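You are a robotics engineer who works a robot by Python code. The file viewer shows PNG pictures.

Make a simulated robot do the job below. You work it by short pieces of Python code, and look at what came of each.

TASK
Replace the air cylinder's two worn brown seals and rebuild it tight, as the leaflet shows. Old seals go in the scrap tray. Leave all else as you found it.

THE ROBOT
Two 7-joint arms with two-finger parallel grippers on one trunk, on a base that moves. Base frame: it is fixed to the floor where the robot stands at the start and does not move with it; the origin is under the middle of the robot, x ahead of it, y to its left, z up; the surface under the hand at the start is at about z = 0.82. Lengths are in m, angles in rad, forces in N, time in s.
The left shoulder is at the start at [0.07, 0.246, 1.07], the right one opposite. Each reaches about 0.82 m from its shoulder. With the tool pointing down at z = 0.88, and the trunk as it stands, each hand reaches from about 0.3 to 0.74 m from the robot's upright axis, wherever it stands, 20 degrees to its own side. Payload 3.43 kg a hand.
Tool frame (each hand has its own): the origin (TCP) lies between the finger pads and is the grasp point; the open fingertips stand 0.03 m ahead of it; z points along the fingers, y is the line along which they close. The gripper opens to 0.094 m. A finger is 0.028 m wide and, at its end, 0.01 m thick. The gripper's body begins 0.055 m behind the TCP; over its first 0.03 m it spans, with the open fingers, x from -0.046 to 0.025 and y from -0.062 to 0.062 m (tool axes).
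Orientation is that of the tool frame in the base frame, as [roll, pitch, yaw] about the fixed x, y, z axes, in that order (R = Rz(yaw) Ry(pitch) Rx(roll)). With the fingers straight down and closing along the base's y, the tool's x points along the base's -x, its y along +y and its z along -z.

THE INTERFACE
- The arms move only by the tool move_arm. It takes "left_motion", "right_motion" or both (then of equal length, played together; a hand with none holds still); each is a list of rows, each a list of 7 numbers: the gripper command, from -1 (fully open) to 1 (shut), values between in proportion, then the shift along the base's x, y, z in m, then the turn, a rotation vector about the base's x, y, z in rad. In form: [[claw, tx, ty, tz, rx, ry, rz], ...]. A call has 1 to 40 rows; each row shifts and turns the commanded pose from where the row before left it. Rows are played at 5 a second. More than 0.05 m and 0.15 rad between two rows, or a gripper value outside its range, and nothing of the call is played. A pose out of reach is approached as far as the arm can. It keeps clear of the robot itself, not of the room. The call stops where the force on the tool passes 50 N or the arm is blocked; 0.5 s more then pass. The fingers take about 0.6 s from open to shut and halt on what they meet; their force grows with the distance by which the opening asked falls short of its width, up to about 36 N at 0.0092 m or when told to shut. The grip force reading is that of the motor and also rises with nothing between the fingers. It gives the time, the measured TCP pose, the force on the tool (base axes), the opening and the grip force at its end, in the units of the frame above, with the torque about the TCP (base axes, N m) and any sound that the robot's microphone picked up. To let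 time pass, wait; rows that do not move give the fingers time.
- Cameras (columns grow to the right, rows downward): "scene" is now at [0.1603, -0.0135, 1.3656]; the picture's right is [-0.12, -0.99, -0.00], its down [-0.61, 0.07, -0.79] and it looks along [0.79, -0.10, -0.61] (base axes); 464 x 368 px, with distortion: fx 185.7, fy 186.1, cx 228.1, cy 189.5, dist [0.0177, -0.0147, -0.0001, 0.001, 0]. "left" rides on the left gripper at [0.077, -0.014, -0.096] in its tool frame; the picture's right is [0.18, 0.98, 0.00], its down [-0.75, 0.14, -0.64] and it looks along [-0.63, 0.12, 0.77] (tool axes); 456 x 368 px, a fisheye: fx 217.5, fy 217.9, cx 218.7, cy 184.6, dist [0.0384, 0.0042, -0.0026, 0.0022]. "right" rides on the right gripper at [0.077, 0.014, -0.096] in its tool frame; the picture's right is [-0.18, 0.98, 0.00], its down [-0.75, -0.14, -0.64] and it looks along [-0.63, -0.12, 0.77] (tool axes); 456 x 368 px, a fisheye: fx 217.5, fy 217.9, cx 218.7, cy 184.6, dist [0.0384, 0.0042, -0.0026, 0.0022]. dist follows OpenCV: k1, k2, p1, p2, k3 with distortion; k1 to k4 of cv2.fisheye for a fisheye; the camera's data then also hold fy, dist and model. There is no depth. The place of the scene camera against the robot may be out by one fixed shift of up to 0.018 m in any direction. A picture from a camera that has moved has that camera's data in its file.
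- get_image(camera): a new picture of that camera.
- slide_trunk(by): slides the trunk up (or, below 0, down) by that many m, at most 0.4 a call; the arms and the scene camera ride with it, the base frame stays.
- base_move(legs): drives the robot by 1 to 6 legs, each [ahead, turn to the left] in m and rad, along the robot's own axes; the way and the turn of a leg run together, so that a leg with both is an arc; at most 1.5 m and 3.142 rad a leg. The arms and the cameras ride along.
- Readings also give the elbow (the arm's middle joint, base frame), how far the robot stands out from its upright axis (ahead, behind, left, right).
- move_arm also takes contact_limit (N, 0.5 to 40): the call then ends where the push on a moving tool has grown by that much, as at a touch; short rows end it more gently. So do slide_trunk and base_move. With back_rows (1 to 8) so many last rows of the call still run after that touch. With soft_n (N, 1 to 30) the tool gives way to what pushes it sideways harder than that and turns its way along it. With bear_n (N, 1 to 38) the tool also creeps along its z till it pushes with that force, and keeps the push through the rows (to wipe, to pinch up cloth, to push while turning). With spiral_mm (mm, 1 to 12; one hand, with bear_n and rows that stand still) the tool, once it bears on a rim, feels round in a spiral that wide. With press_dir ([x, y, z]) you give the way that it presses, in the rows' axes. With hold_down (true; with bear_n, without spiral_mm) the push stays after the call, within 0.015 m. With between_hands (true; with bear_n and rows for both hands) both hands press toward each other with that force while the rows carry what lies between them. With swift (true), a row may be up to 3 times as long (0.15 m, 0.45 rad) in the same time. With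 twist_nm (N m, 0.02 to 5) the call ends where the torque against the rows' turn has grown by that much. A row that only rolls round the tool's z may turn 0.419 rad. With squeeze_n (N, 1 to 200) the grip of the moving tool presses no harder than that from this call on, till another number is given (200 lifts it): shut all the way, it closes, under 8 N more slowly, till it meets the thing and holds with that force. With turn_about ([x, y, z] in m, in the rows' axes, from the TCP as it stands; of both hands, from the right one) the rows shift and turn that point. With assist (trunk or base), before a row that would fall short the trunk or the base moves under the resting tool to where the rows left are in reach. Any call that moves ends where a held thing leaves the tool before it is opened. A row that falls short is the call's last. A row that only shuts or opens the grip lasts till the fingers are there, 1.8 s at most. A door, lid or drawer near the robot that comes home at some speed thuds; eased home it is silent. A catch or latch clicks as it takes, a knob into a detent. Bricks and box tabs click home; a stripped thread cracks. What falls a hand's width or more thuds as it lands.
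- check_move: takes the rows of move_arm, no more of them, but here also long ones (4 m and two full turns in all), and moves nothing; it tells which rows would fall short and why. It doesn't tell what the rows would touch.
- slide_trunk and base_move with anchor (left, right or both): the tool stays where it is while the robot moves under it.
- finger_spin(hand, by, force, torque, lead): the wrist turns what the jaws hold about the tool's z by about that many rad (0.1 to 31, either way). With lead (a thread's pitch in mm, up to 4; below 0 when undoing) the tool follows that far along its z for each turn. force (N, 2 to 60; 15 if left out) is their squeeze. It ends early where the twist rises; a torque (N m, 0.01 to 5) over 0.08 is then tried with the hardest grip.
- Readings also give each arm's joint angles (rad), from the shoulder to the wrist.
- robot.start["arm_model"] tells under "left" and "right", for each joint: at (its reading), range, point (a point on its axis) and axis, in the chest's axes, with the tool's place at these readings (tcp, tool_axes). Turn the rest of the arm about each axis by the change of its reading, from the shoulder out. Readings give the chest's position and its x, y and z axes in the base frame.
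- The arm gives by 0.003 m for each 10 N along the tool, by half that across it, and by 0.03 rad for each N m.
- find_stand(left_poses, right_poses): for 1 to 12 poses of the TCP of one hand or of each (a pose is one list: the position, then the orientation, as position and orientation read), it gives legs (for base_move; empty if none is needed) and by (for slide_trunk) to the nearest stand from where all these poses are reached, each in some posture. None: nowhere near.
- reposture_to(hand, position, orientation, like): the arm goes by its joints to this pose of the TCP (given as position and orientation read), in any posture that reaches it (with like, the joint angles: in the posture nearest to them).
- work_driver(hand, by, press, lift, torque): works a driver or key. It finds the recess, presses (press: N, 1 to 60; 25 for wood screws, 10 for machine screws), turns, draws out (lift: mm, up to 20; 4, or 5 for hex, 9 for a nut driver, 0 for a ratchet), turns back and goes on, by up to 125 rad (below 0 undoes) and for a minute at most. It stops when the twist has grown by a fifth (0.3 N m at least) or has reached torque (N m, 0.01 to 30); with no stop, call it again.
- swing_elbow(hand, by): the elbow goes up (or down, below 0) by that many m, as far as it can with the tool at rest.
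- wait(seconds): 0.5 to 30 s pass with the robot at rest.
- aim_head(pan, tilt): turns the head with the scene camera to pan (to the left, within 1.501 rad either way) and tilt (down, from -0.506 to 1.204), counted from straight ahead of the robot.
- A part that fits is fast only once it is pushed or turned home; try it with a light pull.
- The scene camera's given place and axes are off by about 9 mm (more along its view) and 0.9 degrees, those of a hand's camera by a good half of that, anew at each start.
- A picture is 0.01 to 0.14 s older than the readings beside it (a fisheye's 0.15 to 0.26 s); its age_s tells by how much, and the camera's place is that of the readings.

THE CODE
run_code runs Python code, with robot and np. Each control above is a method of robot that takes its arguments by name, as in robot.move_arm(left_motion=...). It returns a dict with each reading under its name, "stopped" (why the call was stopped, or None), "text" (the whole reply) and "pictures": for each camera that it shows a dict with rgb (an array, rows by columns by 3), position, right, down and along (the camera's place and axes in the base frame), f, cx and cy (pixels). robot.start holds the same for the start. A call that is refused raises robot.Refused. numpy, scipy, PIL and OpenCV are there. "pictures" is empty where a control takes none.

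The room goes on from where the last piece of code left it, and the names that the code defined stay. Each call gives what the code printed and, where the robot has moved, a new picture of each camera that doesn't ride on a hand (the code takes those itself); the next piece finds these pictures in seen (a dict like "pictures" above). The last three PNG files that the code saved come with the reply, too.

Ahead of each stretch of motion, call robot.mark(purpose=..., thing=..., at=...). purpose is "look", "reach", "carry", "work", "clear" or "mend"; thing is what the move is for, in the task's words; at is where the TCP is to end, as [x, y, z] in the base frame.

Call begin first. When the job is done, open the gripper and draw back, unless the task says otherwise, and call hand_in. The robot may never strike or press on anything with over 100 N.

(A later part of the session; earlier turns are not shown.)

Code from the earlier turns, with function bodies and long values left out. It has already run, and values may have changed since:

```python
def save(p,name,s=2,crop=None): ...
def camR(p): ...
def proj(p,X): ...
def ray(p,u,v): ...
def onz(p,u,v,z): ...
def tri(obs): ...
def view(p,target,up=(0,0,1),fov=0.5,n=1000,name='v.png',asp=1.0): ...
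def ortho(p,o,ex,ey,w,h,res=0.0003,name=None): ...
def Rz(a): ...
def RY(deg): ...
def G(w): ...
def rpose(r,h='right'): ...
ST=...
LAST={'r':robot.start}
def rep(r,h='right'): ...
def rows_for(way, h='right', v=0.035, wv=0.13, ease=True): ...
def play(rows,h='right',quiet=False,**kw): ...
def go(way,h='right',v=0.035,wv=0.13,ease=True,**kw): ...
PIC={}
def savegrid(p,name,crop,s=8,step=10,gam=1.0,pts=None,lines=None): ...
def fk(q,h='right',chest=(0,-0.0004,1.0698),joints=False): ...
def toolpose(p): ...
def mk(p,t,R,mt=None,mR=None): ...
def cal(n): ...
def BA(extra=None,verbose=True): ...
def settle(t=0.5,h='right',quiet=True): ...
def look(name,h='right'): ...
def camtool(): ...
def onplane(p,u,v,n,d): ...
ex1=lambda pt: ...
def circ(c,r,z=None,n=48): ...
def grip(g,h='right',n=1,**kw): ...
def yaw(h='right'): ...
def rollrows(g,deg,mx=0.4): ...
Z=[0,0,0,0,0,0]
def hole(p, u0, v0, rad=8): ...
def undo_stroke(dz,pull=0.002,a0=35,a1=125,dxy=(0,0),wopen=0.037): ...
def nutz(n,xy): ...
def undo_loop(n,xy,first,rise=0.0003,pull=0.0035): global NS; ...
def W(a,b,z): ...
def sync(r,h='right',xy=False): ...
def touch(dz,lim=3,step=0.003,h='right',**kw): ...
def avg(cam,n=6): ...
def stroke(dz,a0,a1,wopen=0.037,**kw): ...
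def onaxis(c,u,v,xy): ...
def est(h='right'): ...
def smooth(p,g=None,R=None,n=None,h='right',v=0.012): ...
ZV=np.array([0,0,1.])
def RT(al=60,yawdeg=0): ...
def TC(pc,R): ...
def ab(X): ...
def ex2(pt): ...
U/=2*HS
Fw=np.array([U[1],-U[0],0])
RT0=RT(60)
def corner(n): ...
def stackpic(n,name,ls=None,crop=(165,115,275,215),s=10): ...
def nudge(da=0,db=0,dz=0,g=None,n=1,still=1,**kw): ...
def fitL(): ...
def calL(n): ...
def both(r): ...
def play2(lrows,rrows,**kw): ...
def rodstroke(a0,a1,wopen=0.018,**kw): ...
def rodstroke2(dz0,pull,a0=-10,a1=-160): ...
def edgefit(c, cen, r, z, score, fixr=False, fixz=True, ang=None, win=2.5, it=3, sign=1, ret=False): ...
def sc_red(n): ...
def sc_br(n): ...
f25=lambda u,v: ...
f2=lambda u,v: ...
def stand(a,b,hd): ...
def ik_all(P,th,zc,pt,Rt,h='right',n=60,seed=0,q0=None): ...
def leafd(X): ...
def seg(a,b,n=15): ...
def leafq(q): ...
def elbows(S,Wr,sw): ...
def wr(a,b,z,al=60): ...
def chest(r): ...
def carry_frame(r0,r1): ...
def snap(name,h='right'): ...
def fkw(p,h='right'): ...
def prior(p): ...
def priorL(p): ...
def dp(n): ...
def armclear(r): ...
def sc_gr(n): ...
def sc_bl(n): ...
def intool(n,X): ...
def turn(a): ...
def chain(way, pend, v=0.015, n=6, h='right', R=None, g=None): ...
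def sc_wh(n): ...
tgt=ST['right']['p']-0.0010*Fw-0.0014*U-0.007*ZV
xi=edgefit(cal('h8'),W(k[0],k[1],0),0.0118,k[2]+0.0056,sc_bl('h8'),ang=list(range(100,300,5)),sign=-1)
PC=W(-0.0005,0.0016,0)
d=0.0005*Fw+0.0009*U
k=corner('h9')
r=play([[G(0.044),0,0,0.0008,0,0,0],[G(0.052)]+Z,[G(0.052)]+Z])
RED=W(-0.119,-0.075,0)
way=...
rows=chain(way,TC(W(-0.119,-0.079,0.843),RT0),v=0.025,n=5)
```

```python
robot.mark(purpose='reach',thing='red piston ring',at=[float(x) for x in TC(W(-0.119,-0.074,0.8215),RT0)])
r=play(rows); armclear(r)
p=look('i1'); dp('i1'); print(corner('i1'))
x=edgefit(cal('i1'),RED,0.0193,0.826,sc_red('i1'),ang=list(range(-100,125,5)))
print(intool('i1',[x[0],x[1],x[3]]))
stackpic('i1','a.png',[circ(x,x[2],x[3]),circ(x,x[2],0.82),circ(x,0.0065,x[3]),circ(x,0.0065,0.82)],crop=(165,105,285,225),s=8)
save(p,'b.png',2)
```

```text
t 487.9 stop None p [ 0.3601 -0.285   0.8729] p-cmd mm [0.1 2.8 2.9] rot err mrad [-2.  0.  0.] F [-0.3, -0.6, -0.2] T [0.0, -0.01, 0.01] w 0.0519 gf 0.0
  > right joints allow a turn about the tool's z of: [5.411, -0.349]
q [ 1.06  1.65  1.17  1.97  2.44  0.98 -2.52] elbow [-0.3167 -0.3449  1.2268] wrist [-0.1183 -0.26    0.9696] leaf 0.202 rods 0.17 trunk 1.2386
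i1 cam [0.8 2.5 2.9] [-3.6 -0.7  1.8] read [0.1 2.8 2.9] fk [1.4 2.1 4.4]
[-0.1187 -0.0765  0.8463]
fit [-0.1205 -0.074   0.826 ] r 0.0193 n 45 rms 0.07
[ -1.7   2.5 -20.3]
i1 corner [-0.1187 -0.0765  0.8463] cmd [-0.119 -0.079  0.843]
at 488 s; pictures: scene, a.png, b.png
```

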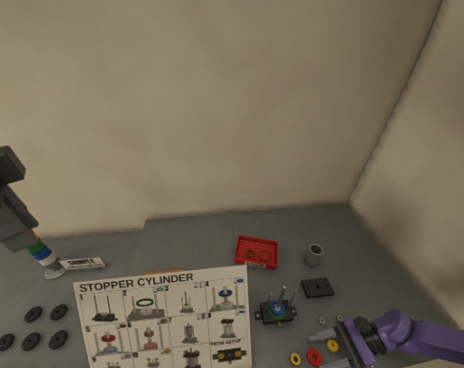

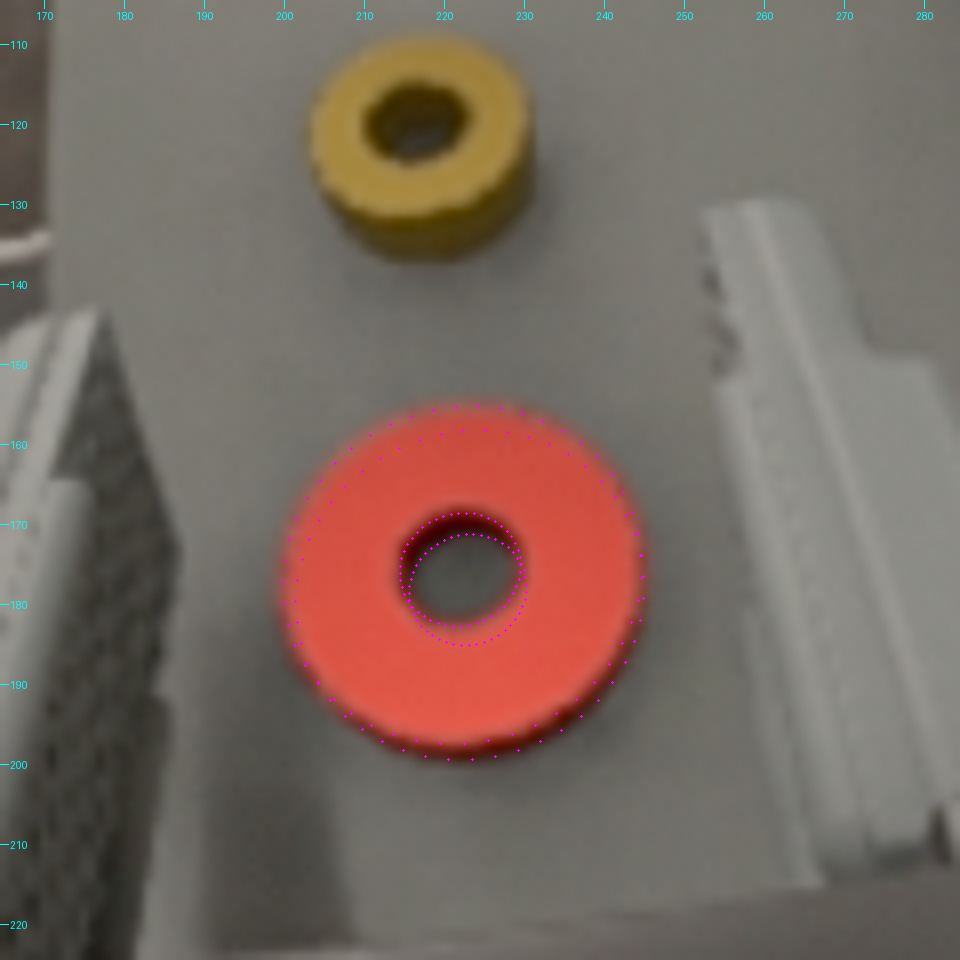

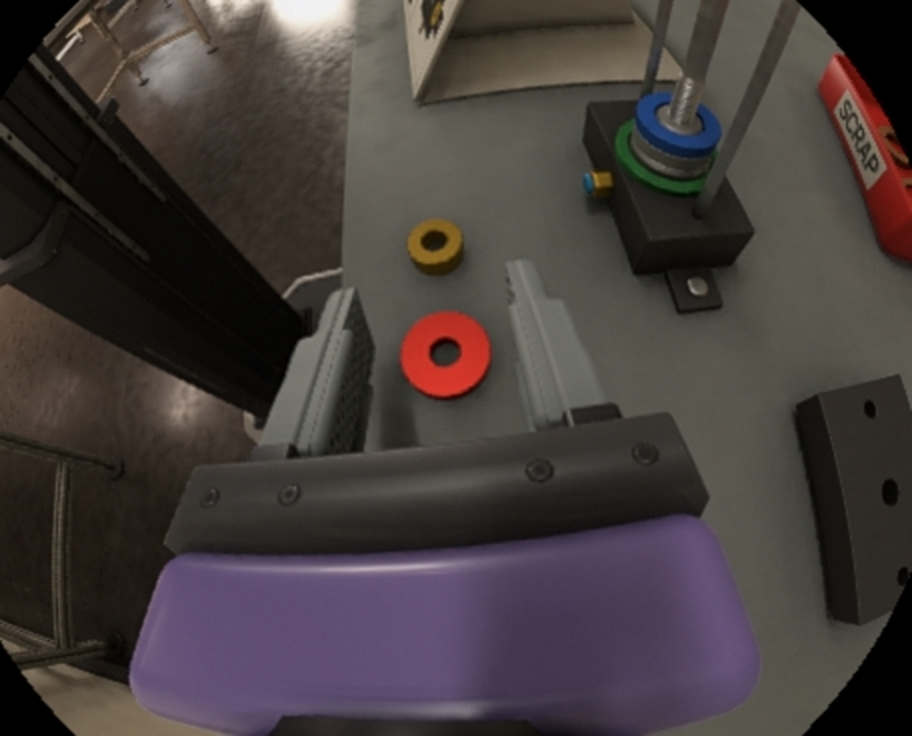

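```python
tgt=ST['right']['p']-0.0015*Fw+0.003*U-0.0245*ZV
r=play(smooth(tgt,g=G(0.048),n=7)+[[G(0.048)]+Z],contact_limit=4)
if r['stopped']: sync(r)
p=look('i2'); dp('i2'); print(corner('i2'),LAST['r']['right_mean force'])
x=edgefit(cal('i2'),W(-0.1205,-0.074,0),0.0193,0.826,sc_red('i2'),ang=list(range(-100,125,5)))
print(intool('i2',[x[0],x[1],x[3]]))
```

```text
t 490.5 stop None p [ 0.3588 -0.2827  0.8495] p-cmd mm [-0.3  1.9  4. ] rot err mrad [1. 1. 2.] F [0.4, -0.4, 0.4] T [-0.04, -0.03, 0.03] w 0.0479 gf 0.0
  > right joints allow a turn about the tool's z of: [5.585, -0.349]
i2 cam [-0.4  2.6  2.6] [0.9 0.5 3.8] read [-0.1  1.9  4. ] fk [1.8 2.2 5.2]
[-0.1205 -0.0737  0.8224] [0.06, -0.09, 0.57]
fit [-0.1206 -0.0738  0.826 ] r 0.0193 n 45 rms 0.07
[-0.  -0.1  3.6]
at 491 s; pictures: scene
```

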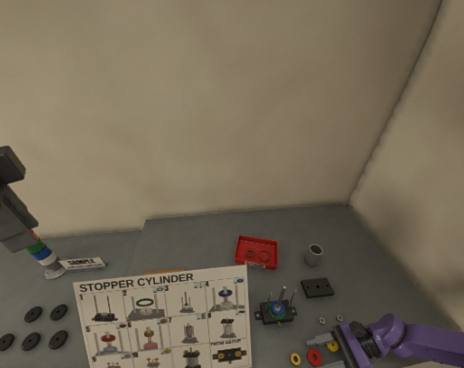

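```python
d=0.0005*U-0.0012*ZV
r=play([[G(0.046),*map(float,d),0,0,0],[G(0.044)]+Z,[1]+Z,[1]+Z],squeeze_n=14)
p=look('i3'); dp('i3'); print(corner('i3'),LAST['r']['right_mean force'])
x=edgefit(cal('i3'),W(-0.1205,-0.074,0),0.0193,0.826,sc_red('i3'),ang=list(range(-60,50,5))+list(range(195,260,5)),fixr=True)
xi=edgefit(cal('i3'),W(-0.1205,-0.074,0),0.0065,0.826,sc_red('i3'),ang=list(range(0,360,10)),sign=-1,win=2)
print(intool('i3',[x[0],x[1],x[3]]),intool('i3',[xi[0],xi[1],xi[3]]))
stackpic('i3','a.png',[circ(x,x[2],x[3]),circ(xi,xi[2],xi[3])],crop=(170,115,270,215),s=9)
```

```text
t 492.5 stop None p [ 0.3586 -0.2828  0.8475] p-cmd mm [-0.6  1.3  3.2] rot err mrad [ 0.  2. -0.] F [0.6, -1.0, 1.5] T [0.04, -0.06, 0.02] w 0.0374 gf 13.4
  > right joints allow a turn about the tool's z of: [5.585, -0.349]
i3 cam [0.  1.3 2.6] [2.5 2.2 4.2] read [-0.6  1.3  3.2] fk [0.4 2.  4.3]
[-0.1209 -0.074   0.8207] [0.04, -0.16, 0.52]
fit [-0.1211 -0.0741  0.826 ] r 0.0193 n 35 rms 0.1
fit [-0.121  -0.0741  0.826 ] r 0.0067 n 36 rms 0.11
[-0.2 -0.2  5.3] [-0.1 -0.1  5.3]
i3 corner [-0.1209 -0.074   0.8207] cmd [-0.1205 -0.0755  0.8173]
at 493 s; pictures: scene, a.png
```

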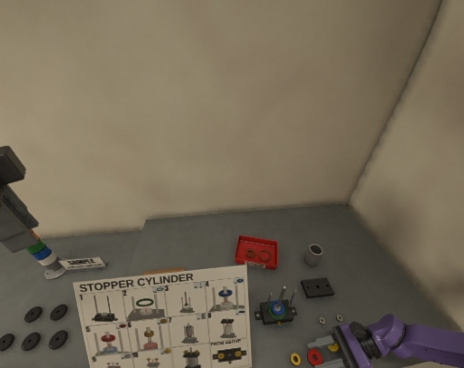

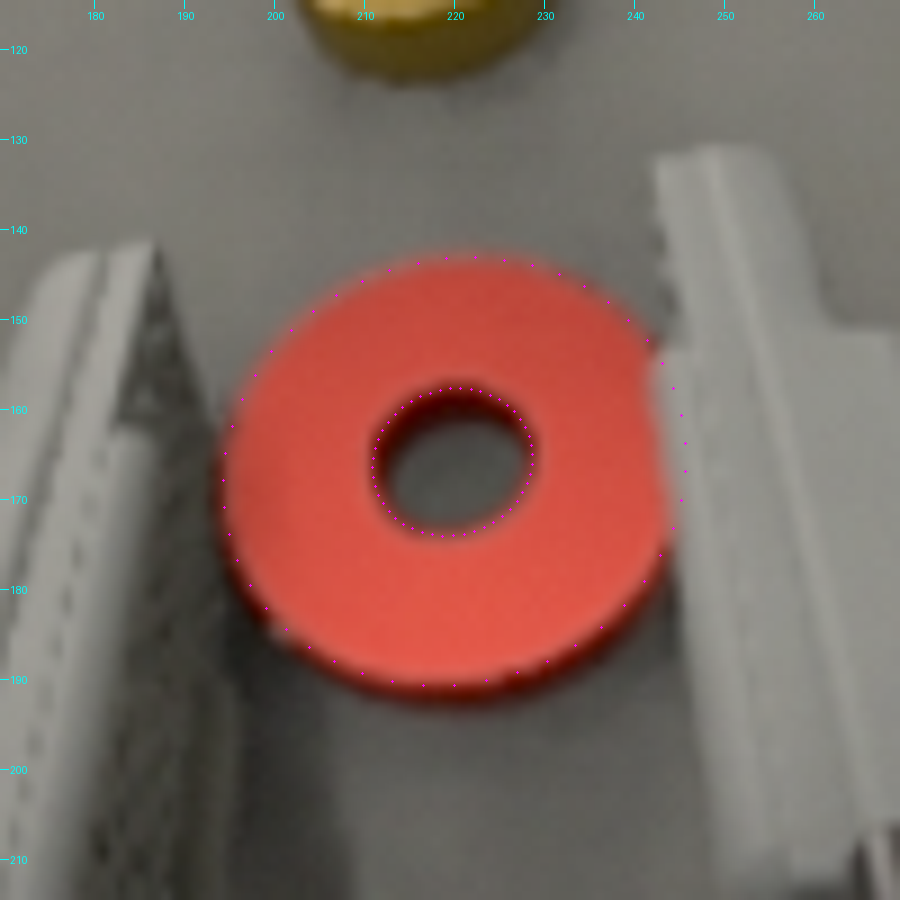

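```python
robot.mark(purpose='carry',thing='red piston ring',at=[float(x) for x in TC(W(0,0.001,0.875),RT0)])
way=[(TC(W(-0.1205,-0.0755,0.85),RT0),RT0,1),(TC(W(-0.09,-0.05,0.99),RT0),RT0,1),(TC(W(-0.068,-0.03,1.026),RT0),RT0,1),(TC(W(-0.025,-0.008,1.028),RT0),RT0,1)]
rows=chain(way,TC(W(0.0,-0.0005,1.0165),RT0),v=0.024,n=6); print(len(rows))
print(robot.check_move(right_motion=rows)['text'])
```

```text
17
every row is in reach
at 493 s; pictures: scene
```

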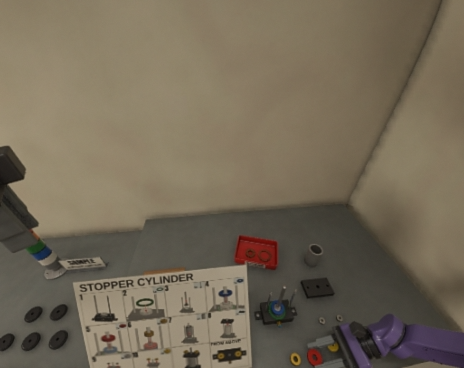

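```python
r=play(rows); armclear(r)
p=look('i4'); dp('i4'); k=corner('i4')
xi=edgefit(cal('i4'),W(k[0],k[1],0),0.0067,k[2]+0.0053,sc_red('i4'),ang=list(range(0,360,10)),sign=-1,win=2)
print(intool('i4',[xi[0],xi[1],xi[3]]))
PC=W(-0.0005,0.0016,0)
stackpic('i4','a.png',[circ(PC,0.005,1.008),circ(PC,0.0195,0.8737),circ(PC,0.005,0.98),circ(PC,0.005,0.95)],crop=(180,130,270,220),s=11)
```

```text
t 496.7 stop None p [ 0.493  -0.2292  1.0453] p-cmd mm [1.4 3.8 1.8] rot err mrad [-2.  1.  1.] F [1.1, 0.3, -0.3] T [-0.05, 0.01, -0.01] w 0.0366 gf 14.1
  > right joints allow a turn about the tool's z of: [4.712, -1.222]
q [ 1.29  1.55  1.55  2.12  2.22  1.07 -1.78] elbow [-0.281  -0.3417  1.2296] wrist [-8.000e-04 -1.794e-01  1.141e+00] leaf 0.12 rods 0.041 trunk 1.2398
i4 cam [1.2 3.7 2.7] [-0.7  0.7  2.1] read [1.6 3.7 1.5] fk [1.1 4.8 2.4]
fit [2.000e-04 6.600e-03 1.024e+00] r 0.0067 n 36 rms 0.13
[-0.3  2.9  5.3]
i4 corner [5.0000e-04 3.7000e-03 1.0187e+00] cmd [-0.0000e+00 -5.0000e-04  1.0165e+00]
at 497 s; pictures: scene, a.png
```

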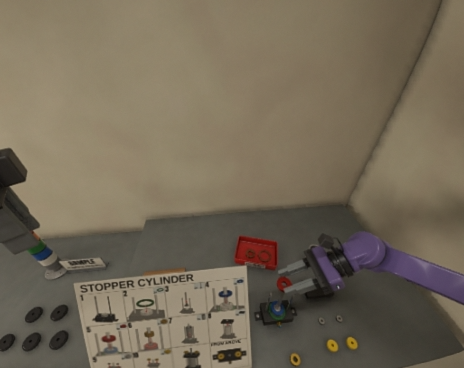

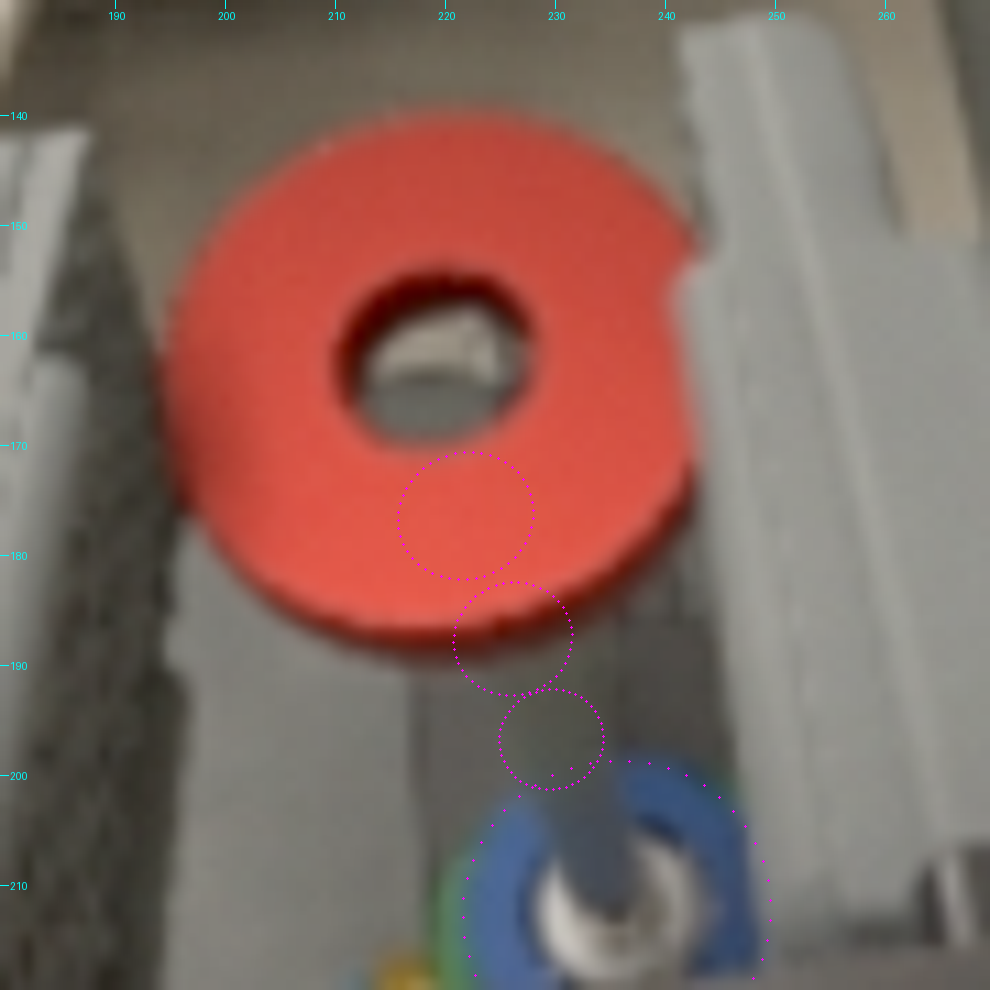

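```python
def redhole(n):
    k=corner(n); xi=edgefit(cal(n),W(k[0],k[1]+0.003,0),0.0067,k[2]+0.0053,sc_red(n),ang=list(range(0,360,10)),sign=-1,win=2.5)
    print(n,'in tool',intool(n,[xi[0],xi[1],xi[3]])); return xi
p=snap('i5'); print(p.get('age_s')); redhole('i5')
print(robot.get_image(camera='right')['text'][:300])
```

```text
0.219
fit [2.000e-04 6.600e-03 1.024e+00] r 0.0067 n 36 rms 0.12
i5 in tool [-0.3  2.9  5.3]
taken
at 497 s; pictures: none, as the robot has not moved
```

```python
tgt=ST['right']['p']-0.0006*Fw-0.0036*U-0.006*ZV
r=play(smooth(tgt,n=3))
p=look('i6'); dp('i6'); xi=redhole('i6')
stackpic('i6','a.png',[circ(PC,0.005,1.008),circ(PC,0.0195,0.8737),circ(PC,0.005,0.95)],crop=(180,130,270,220),s=11)
```

```text
t 498.1 stop None p [ 0.4906 -0.2332  1.0403] p-cmd mm [0.3 3.2 2.8] rot err mrad [-2.  1.  1.] F [-0.5, -0.4, -0.2] T [0.01, -0.05, 0.01] w 0.0366 gf 14.1
  > right joints allow a turn about the tool's z of: [4.712, -1.047]
i6 cam [0.2 3.1 2.2] [-3.4  1.4  3.4] read [0.4 3.  2.5] fk [0.2 3.9 1.3]
fit [-0.0013  0.002   1.0177] r 0.0068 n 36 rms 0.15
i6 in tool [-0.3  2.9  5.3]
i6 corner [-1.0000e-03 -8.0000e-04  1.0124e+00] cmd [-6.0000e-04 -4.1000e-03  1.0105e+00]
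at 499 s; pictures: scene, a.png
```

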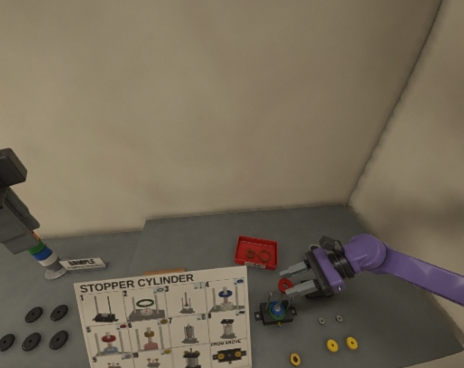

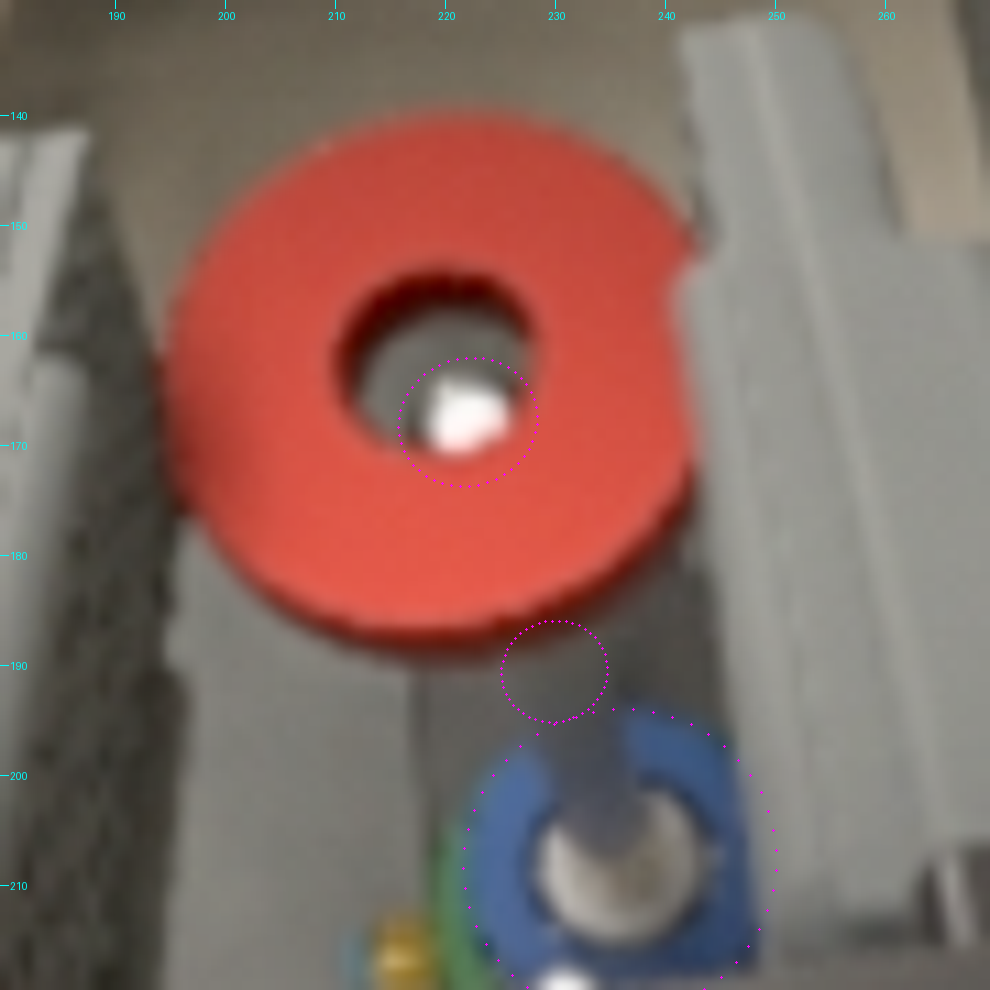

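```python
d=0.0005*Fw
r=play([[1,float(d[0]),float(d[1]),-0.003,0,0,0]]+[[1,0,0,-0.004,0,0,0]]*3,contact_limit=2)
if not r['stopped']:
    tgt=ST['right']['p'].copy(); tgt[2]=TC(np.array([0,0,0.902]),RT0)[2]; tgt=tgt-0.0005*U
    r=play(chain([],tgt,v=0.012,n=5))
else: sync(r)
p=look('i7'); dp('i7'); xi=redhole('i7'); print(LAST['r']['right_mean force'])
stackpic('i7','a.png',[circ(PC,0.005,1.008),circ(PC,0.0195,0.8737),circ(PC,0.005,0.95),circ(PC,0.005,corner('i7')[2]+0.0053)],crop=(170,110,280,220),s=9)
save(p,'b.png',2)
```

```text
t 500.0 stop None p [ 0.4908 -0.2346  1.0256] p-cmd mm [-0.   1.9  3.1] rot err mrad [-3.  1. -2.] F [0.0, 0.2, 0.4] T [-0.04, -0.02, 0.02] w 0.0366 gf 13.7
  > right joints allow a turn about the tool's z of: [4.712, -1.047]
t 502.6 stop None p [ 0.491  -0.2356  0.9332] p-cmd mm [0.3 1.4 4.2] rot err mrad [-1.  1.  2.] F [0.2, 0.3, -0.3] T [-0.01, 0.0, 0.02] w 0.0366 gf 14.1
  > right joints allow a turn about the tool's z of: [5.061, -0.873]
i7 cam [-0.2  2.9  4.2] [-1.1  0.4  2.9] read [0.2 1.5 4.2] fk [0.2 3.  4.5]
fit [-8.000e-04  1.000e-03  9.116e-01] r 0.007 n 29 rms 0.45
i7 in tool [-0.3  3.2  5.3]
[-0.11, -0.14, -0.35]
i7 corner [-5.000e-04 -2.200e-03  9.063e-01] cmd [-1.00e-04 -4.60e-03  9.02e-01]
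at 503 s; pictures: scene, a.png, b.png
```

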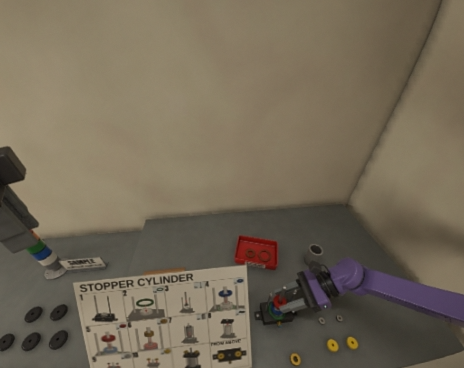

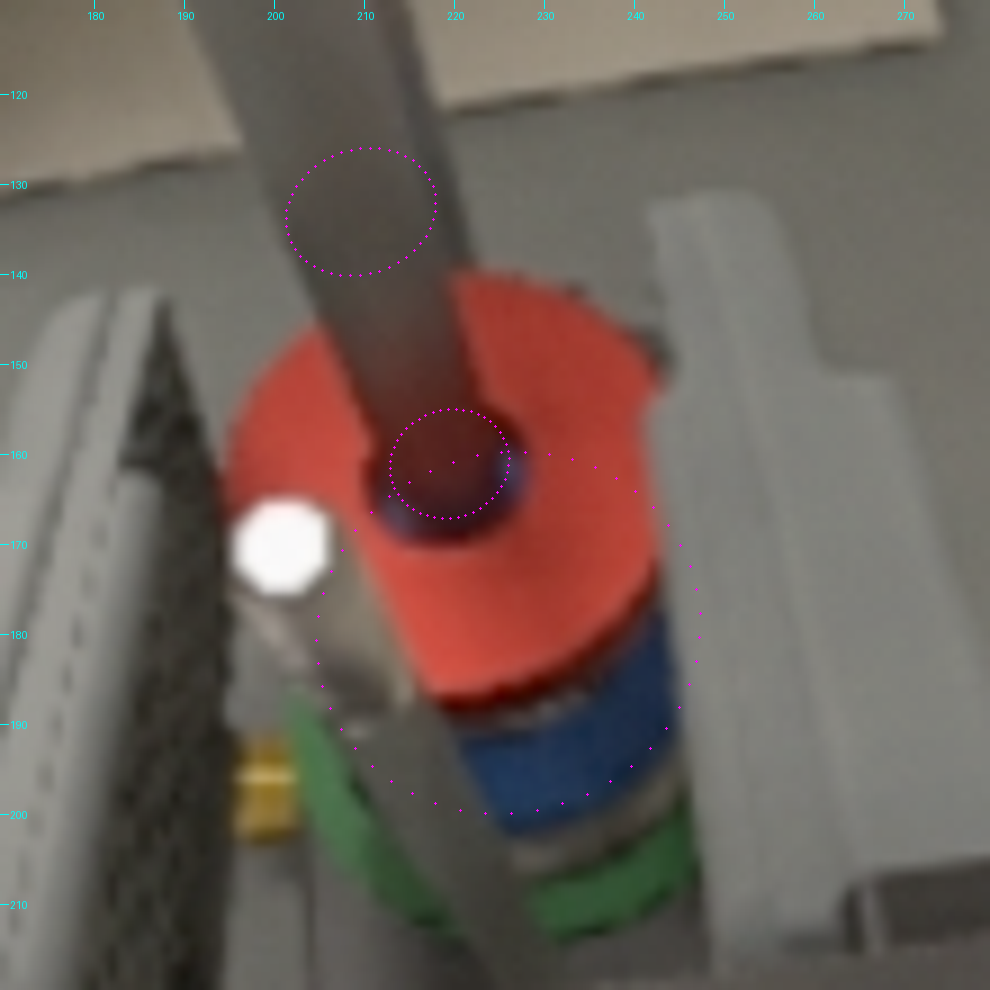

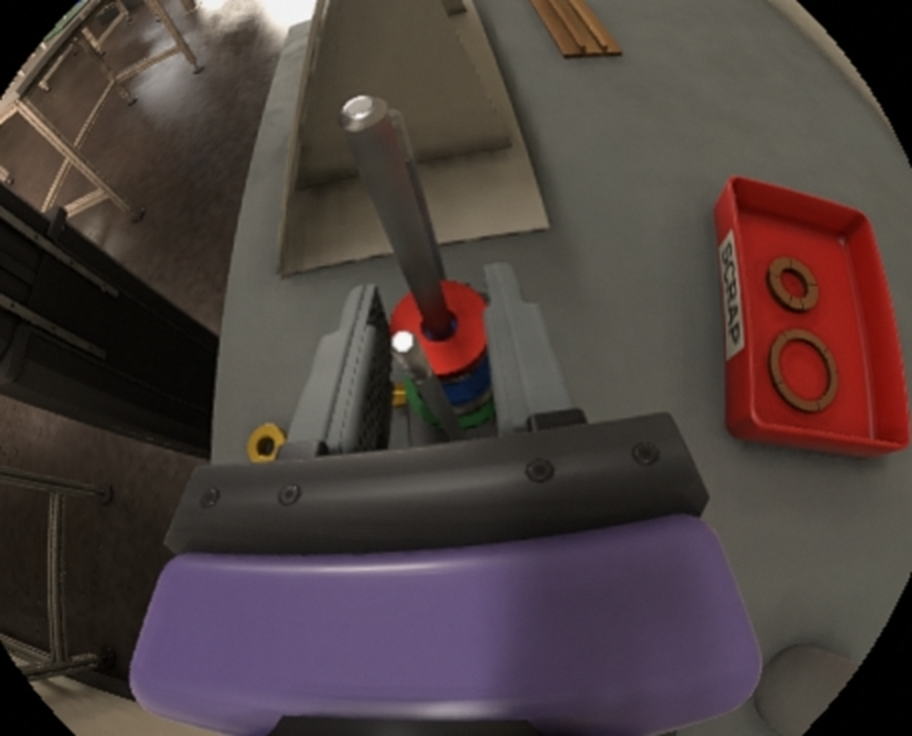

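```python
rows=[[1,0,0,-0.004,0,0,0]]*6+[[1,0,0,-0.002,0,0,0]]*6
r=play(rows,contact_limit=3)
z0=ST['right']['p'][2]
if r['stopped']: sync(r); ST['right']['p'][2]-=0.0
p=look('i8'); dp('i8'); xi=redhole('i8'); print(corner('i8'),LAST['r']['right_mean force'])
stackpic('i8','a.png',[circ(PC,0.0195,0.8737),circ(PC,0.005,0.92)],crop=(170,110,280,220),s=9)
```

```text
t 505.9 stop stopped in row 12 (right hand): the force on the tool changed by as much as was asked; the commanded pose now lies on the row's line, as far along as the tool got p [ 0.4923 -0.2351  0.9011] p-cmd mm [1.6 1.9 8.1] rot err mrad [-2.  3.  1.] F [0.2, 0.1, 0.4] T [0.05, 0.02, -0.01] w 0.0366 gf 13.5
  > right joints allow a turn about the tool's z of: [5.411, -0.873]
  > stopped in row 12 (right hand): the force on the tool changed by as much as was asked; the commanded pose now lies on the row's line, as far along as the tool got
i8 cam [0.3 2.4 0.7] [-2.3  1.9  2.8] read [1.6 1.9 0. ] fk [0.4 2.1 0.9]
fit [-2.000e-04  8.000e-04  8.799e-01] r 0.0069 n 27 rms 0.49
i8 in tool [-0.3  3.2  5.3]
[ 2.000e-04 -2.400e-03  8.746e-01] [0.26, 0.56, 1.28]
i8 corner [ 2.000e-04 -2.400e-03  8.746e-01] cmd [-1.000e-04 -4.600e-03  8.741e-01]
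at 506 s; pictures: scene, a.png
```

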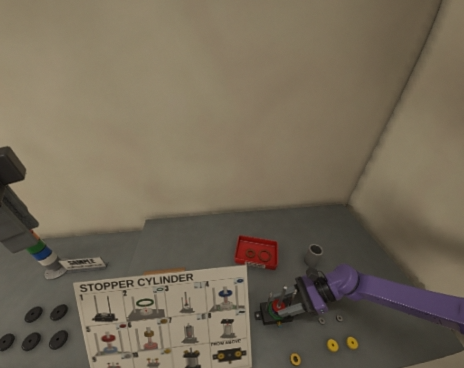

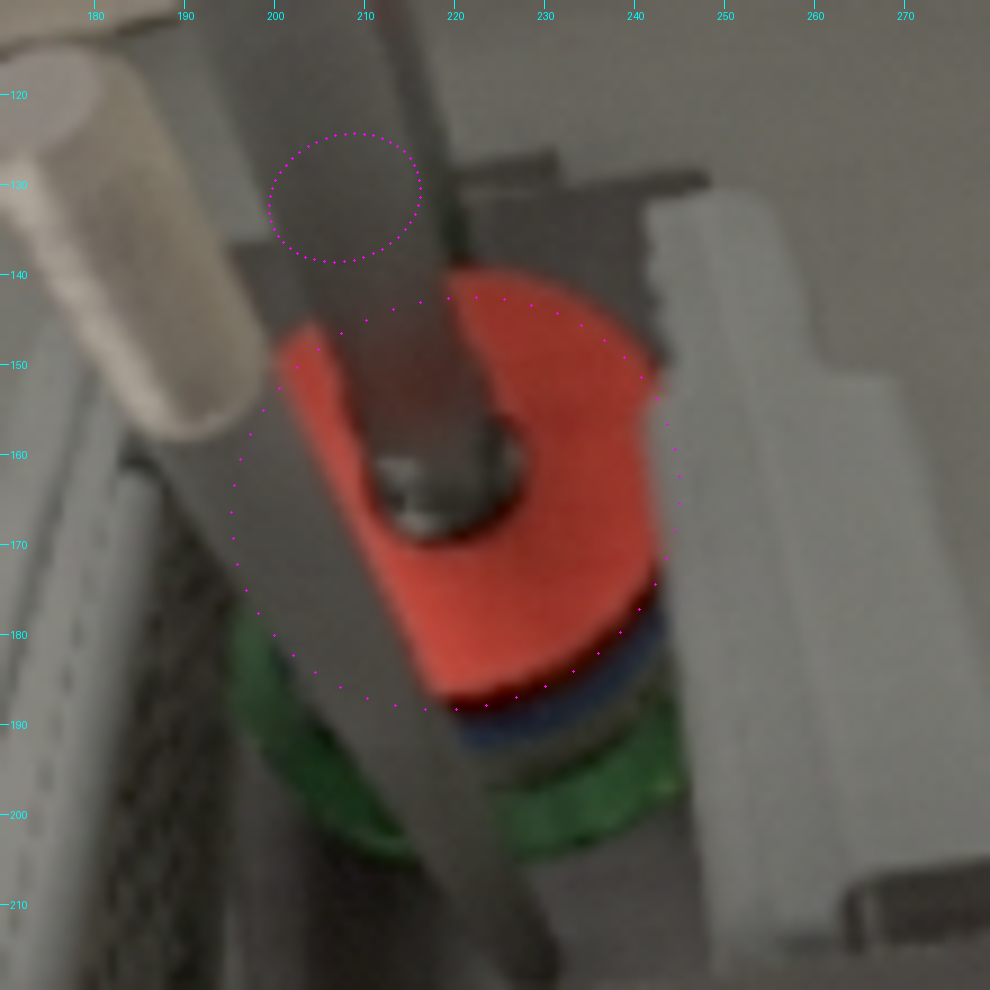

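```python
def sc_ye(n): a=PIC[n]['rgb'].astype(float); return a[...,0]-a[...,2]
xn=edgefit(cal('i1'),W(-0.1195,-0.0185,0),0.013,0.832,sc_ye('i1'),ang=list(range(-100,105,5)))
robot.mark(purpose='clear',thing='red piston ring',at=[float(x) for x in TC(W(0,-0.028,0.992),RT0)])
r=play([[G(0.044)]+Z,[G(0.05)]+Z])
robot.mark(purpose='reach',thing='brass piston nut',at=[float(x) for x in TC(np.array([xn[0],xn[1],0.822]),RT0)])
an,bn,_=ab([xn[0],xn[1],0])
way=[(TC(W(0,-0.005,0.93),RT0),RT0,G(0.05)),(TC(W(-0.001,-0.03,0.992),RT0),RT0,G(0.05)),(TC(W(-0.02,-0.04,1.0),RT0),RT0,G(0.05)),(TC(W(-0.08,-0.035,0.975),RT0),RT0,G(0.046)),(TC(W(-0.116,-0.028,0.90),RT0),RT0,G(0.042))]
rows=chain(way,TC(W(an,bn-0.004,0.846),RT0),v=0.025,n=5,g=G(0.04)); print(len(rows))
print(robot.check_move(right_motion=rows+[[G(0.04),0,0,-0.025,0,0,0]])['text'])
r=play(rows); armclear(r)
p=look('j1'); dp('j1'); print(corner('j1'))
x=edgefit(cal('j1'),W(an,bn,0),0.013,0.832,sc_ye('j1'),ang=list(range(-110,105,5)))
print(intool('j1',[x[0],x[1],x[3]]))
stackpic('j1','a.png',[circ(x,x[2],x[3]),circ(x,x[2],0.82),circ(x,0.0065,x[3])],crop=(175,125,275,215),s=9)
save(p,'b.png',2)
```

```text
fit [-0.1193 -0.0195  0.832 ] r 0.0128 n 41 rms 0.09
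t 507.4 stop None p [ 0.4924 -0.2353  0.9008] p-cmd mm [ 1.7  1.7 -0.3] rot err mrad [-2.  3.  1.] F [0.0, -0.1, -0.6] T [-0.02, -0.03, 0.03] w 0.0505 gf 0.0
  > right joints allow a turn about the tool's z of: [5.411, -0.873]
18
every row is in reach
t 511.7 stop None p [ 0.3722 -0.2303  0.8706] p-cmd mm [ 2.1  3.  -2.4] rot err mrad [-5. -0. -3.] F [0.0, -0.4, -0.2] T [-0.01, 0.03, -0.02] w 0.0405 gf 0.1
  > right joints allow a turn about the tool's z of: [5.411, -0.524]
q [ 1.08  1.57  1.12  2.07  2.48  0.78 -2.4 ] elbow [-0.2975 -0.343   1.2171] wrist [-0.1197 -0.2041  0.9684] leaf 0.147 rods 0.153 trunk 1.2409
j1 cam [ 1.8 -0.5 -0.8] [-4.5  0.3 -0.4] read [ 2.2  3.  -2.4] fk [ 1.1  3.4 -0.1]
[-0.1179 -0.0214  0.8448]
fit [-0.1186 -0.019   0.832 ] r 0.013 n 43 rms 0.11
[ -0.7   2.4 -12.8]
j1 corner [-0.1179 -0.0214  0.8448] cmd [-0.1193 -0.0235  0.846 ]
at 512 s; pictures: scene, a.png, b.png
```

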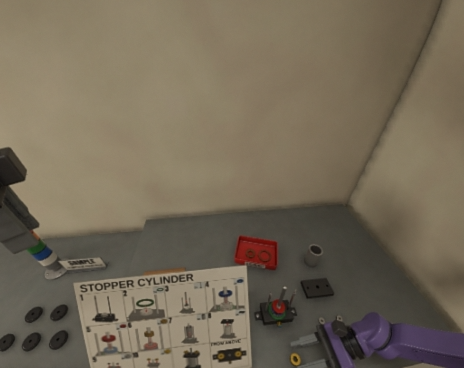

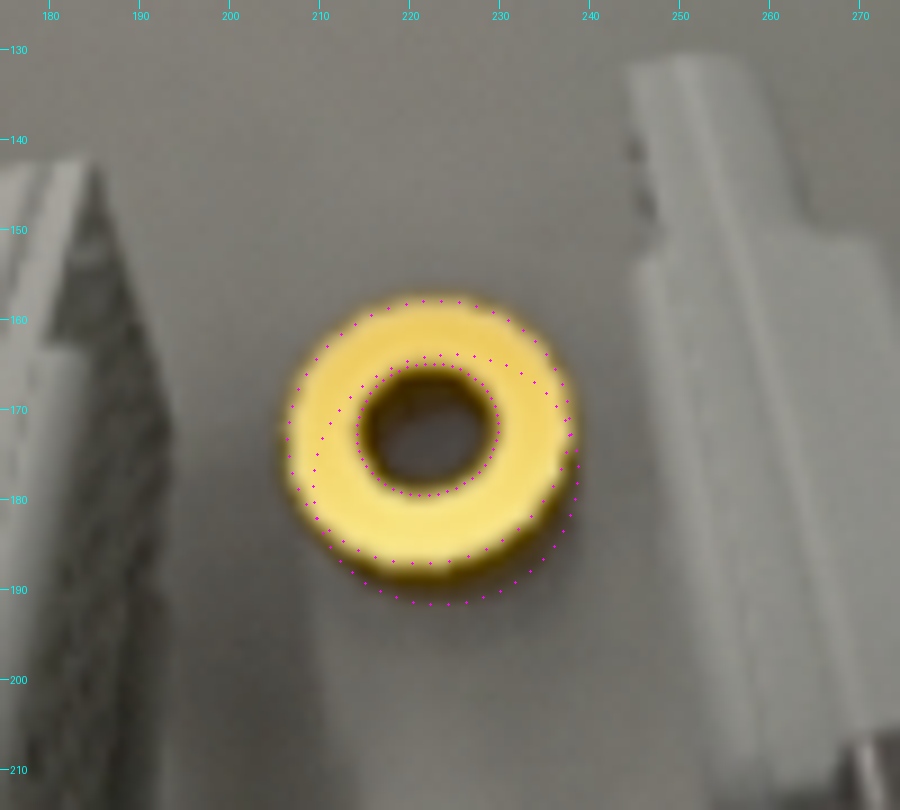

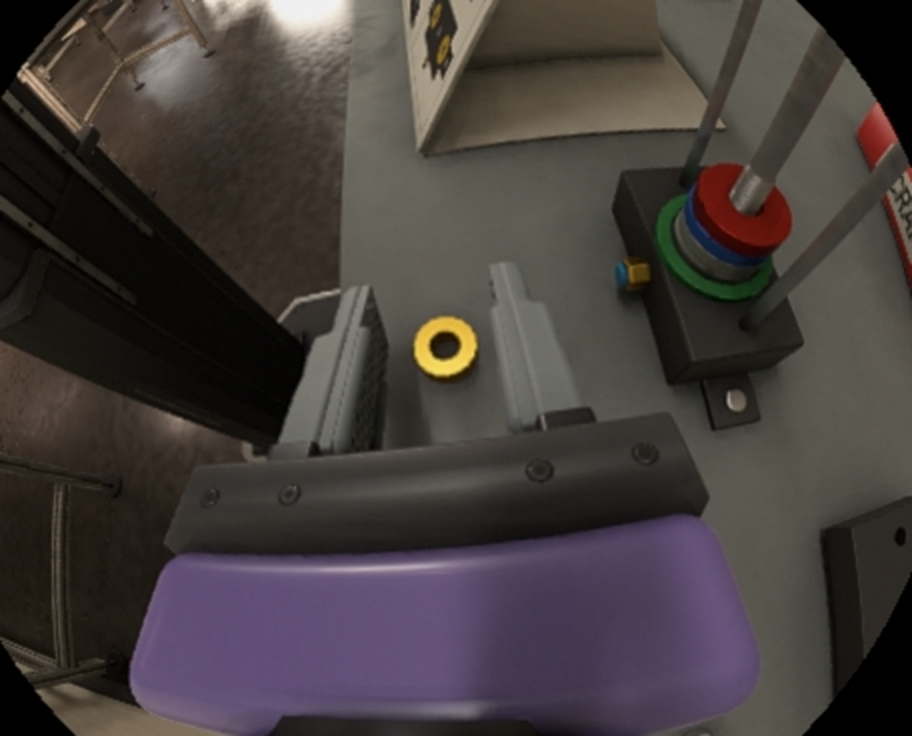

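```python
tgt=ST['right']['p']-0.0006*Fw+0.0040*U-0.0225*ZV
r=play(smooth(tgt,g=G(0.036),n=7)+[[G(0.036)]+Z])
p=look('j2'); dp('j2'); print(corner('j2'),LAST['r']['right_mean force'])
x=edgefit(cal('j2'),W(-0.1188,-0.019,0),0.013,0.832,sc_ye('j2'),ang=list(range(-110,105,5)))
print(intool('j2',[x[0],x[1],x[3]]))
```

```text
t 514.0 stop None p [ 0.3702 -0.2248  0.8503] p-cmd mm [-0.   4.4 -0.2] rot err mrad [-3.  1. -1.] F [-0.1, 0.1, 0.0] T [-0.01, 0.01, -0.01] w 0.0373 gf 0.0
  > right joints allow a turn about the tool's z of: [5.411, -0.524]
j2 cam [0.7 3.4 0.7] [-3.1 -0.   1.3] read [ 0.6  2.1 -0.6] fk [-0.   4.2  1.5]
[-0.1201 -0.0163  0.824 ] [0.09, -0.1, -0.24]
fit [-0.1191 -0.0193  0.832 ] r 0.013 n 43 rms 0.1
[ 1. -3.  8.]
at 515 s; pictures: scene
```

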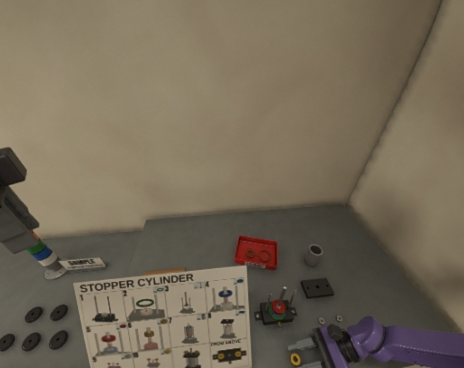

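```python
d=0.0007*Fw-0.0006*U-0.0017*ZV
r=play([[G(0.034),*map(float,d),0,0,0],[G(0.032)]+Z,[1]+Z,[1]+Z],squeeze_n=28)
p=look('j3'); dp('j3'); print(corner('j3'),LAST['r']['right_mean force'])
def nuthole(n,dz=0.010):
    k=corner(n); xo=edgefit(cal(n),W(k[0],k[1]-0.002,0),0.013,k[2]+dz,sc_ye(n),ang=list(range(-110,45,5)),fixr=True)
    xi=edgefit(cal(n),W(k[0],k[1]-0.002,0),0.0062,k[2]+dz,sc_ye(n),ang=list(range(0,360,10)),sign=-1,win=2)
    print(n,'in tool',intool(n,[xo[0],xo[1],xo[3]]),intool(n,[xi[0],xi[1],xi[3]])); return xi
xi=nuthole('j3',0.832-corner('j3')[2])
stackpic('j3','a.png',[circ(xi,xi[2],xi[3]),circ(xi,0.013,xi[3])],crop=(180,125,270,205),s=10)
```

```text
t 515.8 stop None p [ 0.3708 -0.2265  0.8486] p-cmd mm [-0.   3.4 -0.2] rot err mrad [-1. -1. -3.] F [-0.9, 0.6, 0.3] T [-0.03, -0.02, 0.0] w 0.0251 gf 24.4
  > right joints allow a turn about the tool's z of: [5.411, -0.524]
j3 cam [-1.6  3.  -0.2] [-2.8 -0.6  1.7] read [-0.   3.4 -0.2] fk [-1.   3.7  0.9]
[-0.1207 -0.017   0.8219] [-0.1, 0.01, 0.54]
fit [-0.1205 -0.0189  0.832 ] r 0.013 n 31 rms 0.12
fit [-0.1206 -0.0189  0.832 ] r 0.0062 n 36 rms 0.13
j3 in tool [ 0.2 -1.9 10.1] [ 0.1 -1.9 10.1]
j3 corner [-0.1207 -0.017   0.8219] cmd [-0.1192 -0.0201  0.8218]
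at 516 s; pictures: scene, a.png
```

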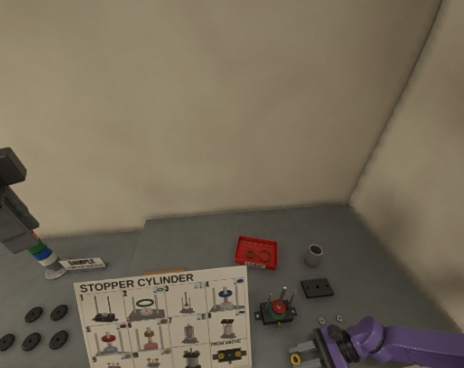

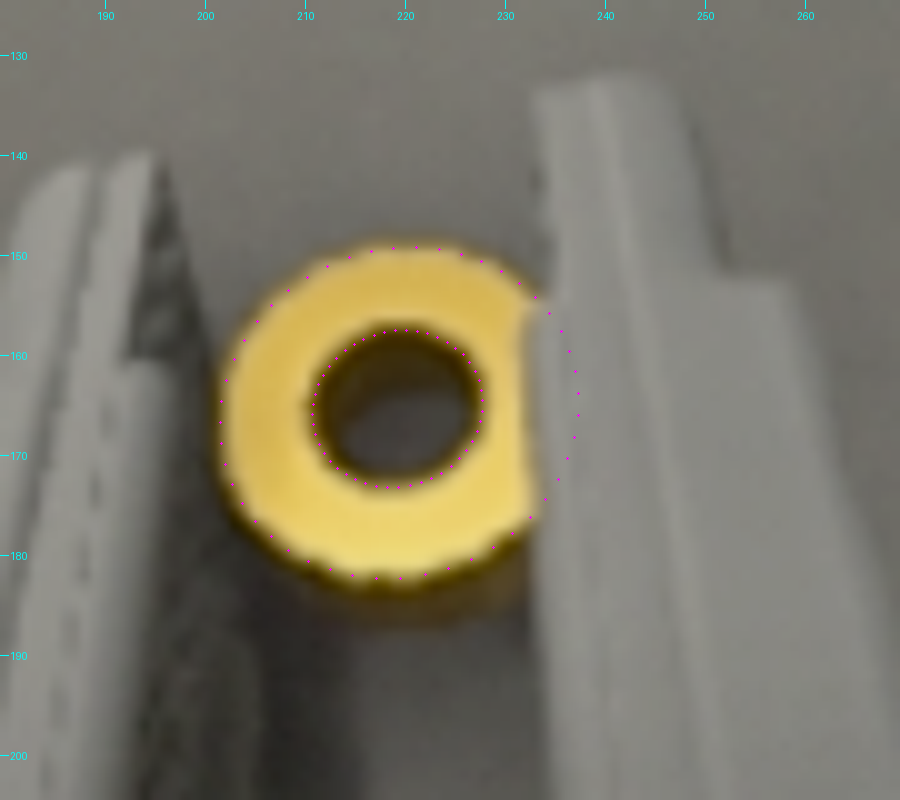

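```python
robot.mark(purpose='carry',thing='brass piston nut',at=[float(x) for x in TC(W(0,0.003,0.887),RT0)])
way=[(TC(W(-0.1192,-0.0201,0.85),RT0),RT0,1),(TC(W(-0.085,-0.018,0.99),RT0),RT0,1),(TC(W(-0.064,-0.012,1.029),RT0),RT0,1),(TC(W(-0.022,-0.003,1.031),RT0),RT0,1)]
rows=chain(way,TC(W(-0.0003,-0.0003,1.0175),RT0),v=0.024,n=6); print(len(rows))
ck=robot.check_move(right_motion=rows)['text']; print(ck)
if ck.startswith('every'):
    r=play(rows); armclear(r)
    p=look('j4'); dp('j4'); xi=nuthole('j4',0.0101)
    PC=W(-0.0003,0.0012,0)
    stackpic('j4','a.png',[circ(PC,0.005,1.008),circ(PC,0.0193,0.880),circ(PC,0.005,0.98),circ(PC,0.005,0.95),circ(PC,0.006,0.88)],crop=(180,135,270,225),s=11)
```

```text
17
every row is in reach
t 520.0 stop None p [ 0.4918 -0.2293  1.0438] p-cmd mm [ 0.5  3.5 -0.7] rot err mrad [-1.  1. -1.] F [0.4, 0.4, 0.3] T [-0.02, -0.02, -0.02] w 0.0248 gf 24.3
  > right joints allow a turn about the tool's z of: [4.712, -1.222]
q [ 1.32  1.55  1.52  2.12  2.22  1.07 -1.78] elbow [-0.2792 -0.3424  1.2288] wrist [ 0.0012 -0.1803  1.1401] leaf 0.121 rods 0.04 trunk 1.2388
j4 cam [ 0.7  3.6 -0.6] [-3.8 -1.   1. ] read [ 0.3  3.5 -0.5] fk [2.1 3.6 0.4]
fit [3.0000e-04 1.5000e-03 1.0273e+00] r 0.013 n 31 rms 0.16
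fit [2.0000e-04 1.4000e-03 1.0273e+00] r 0.0063 n 36 rms 0.1
j4 in tool [ 0.2 -1.9 10.1] [ 0.1 -1.9 10.1]
j4 corner [1.0000e-04 3.3000e-03 1.0172e+00] cmd [-3.0000e-04 -3.0000e-04  1.0175e+00]
at 521 s; pictures: scene, a.png
```

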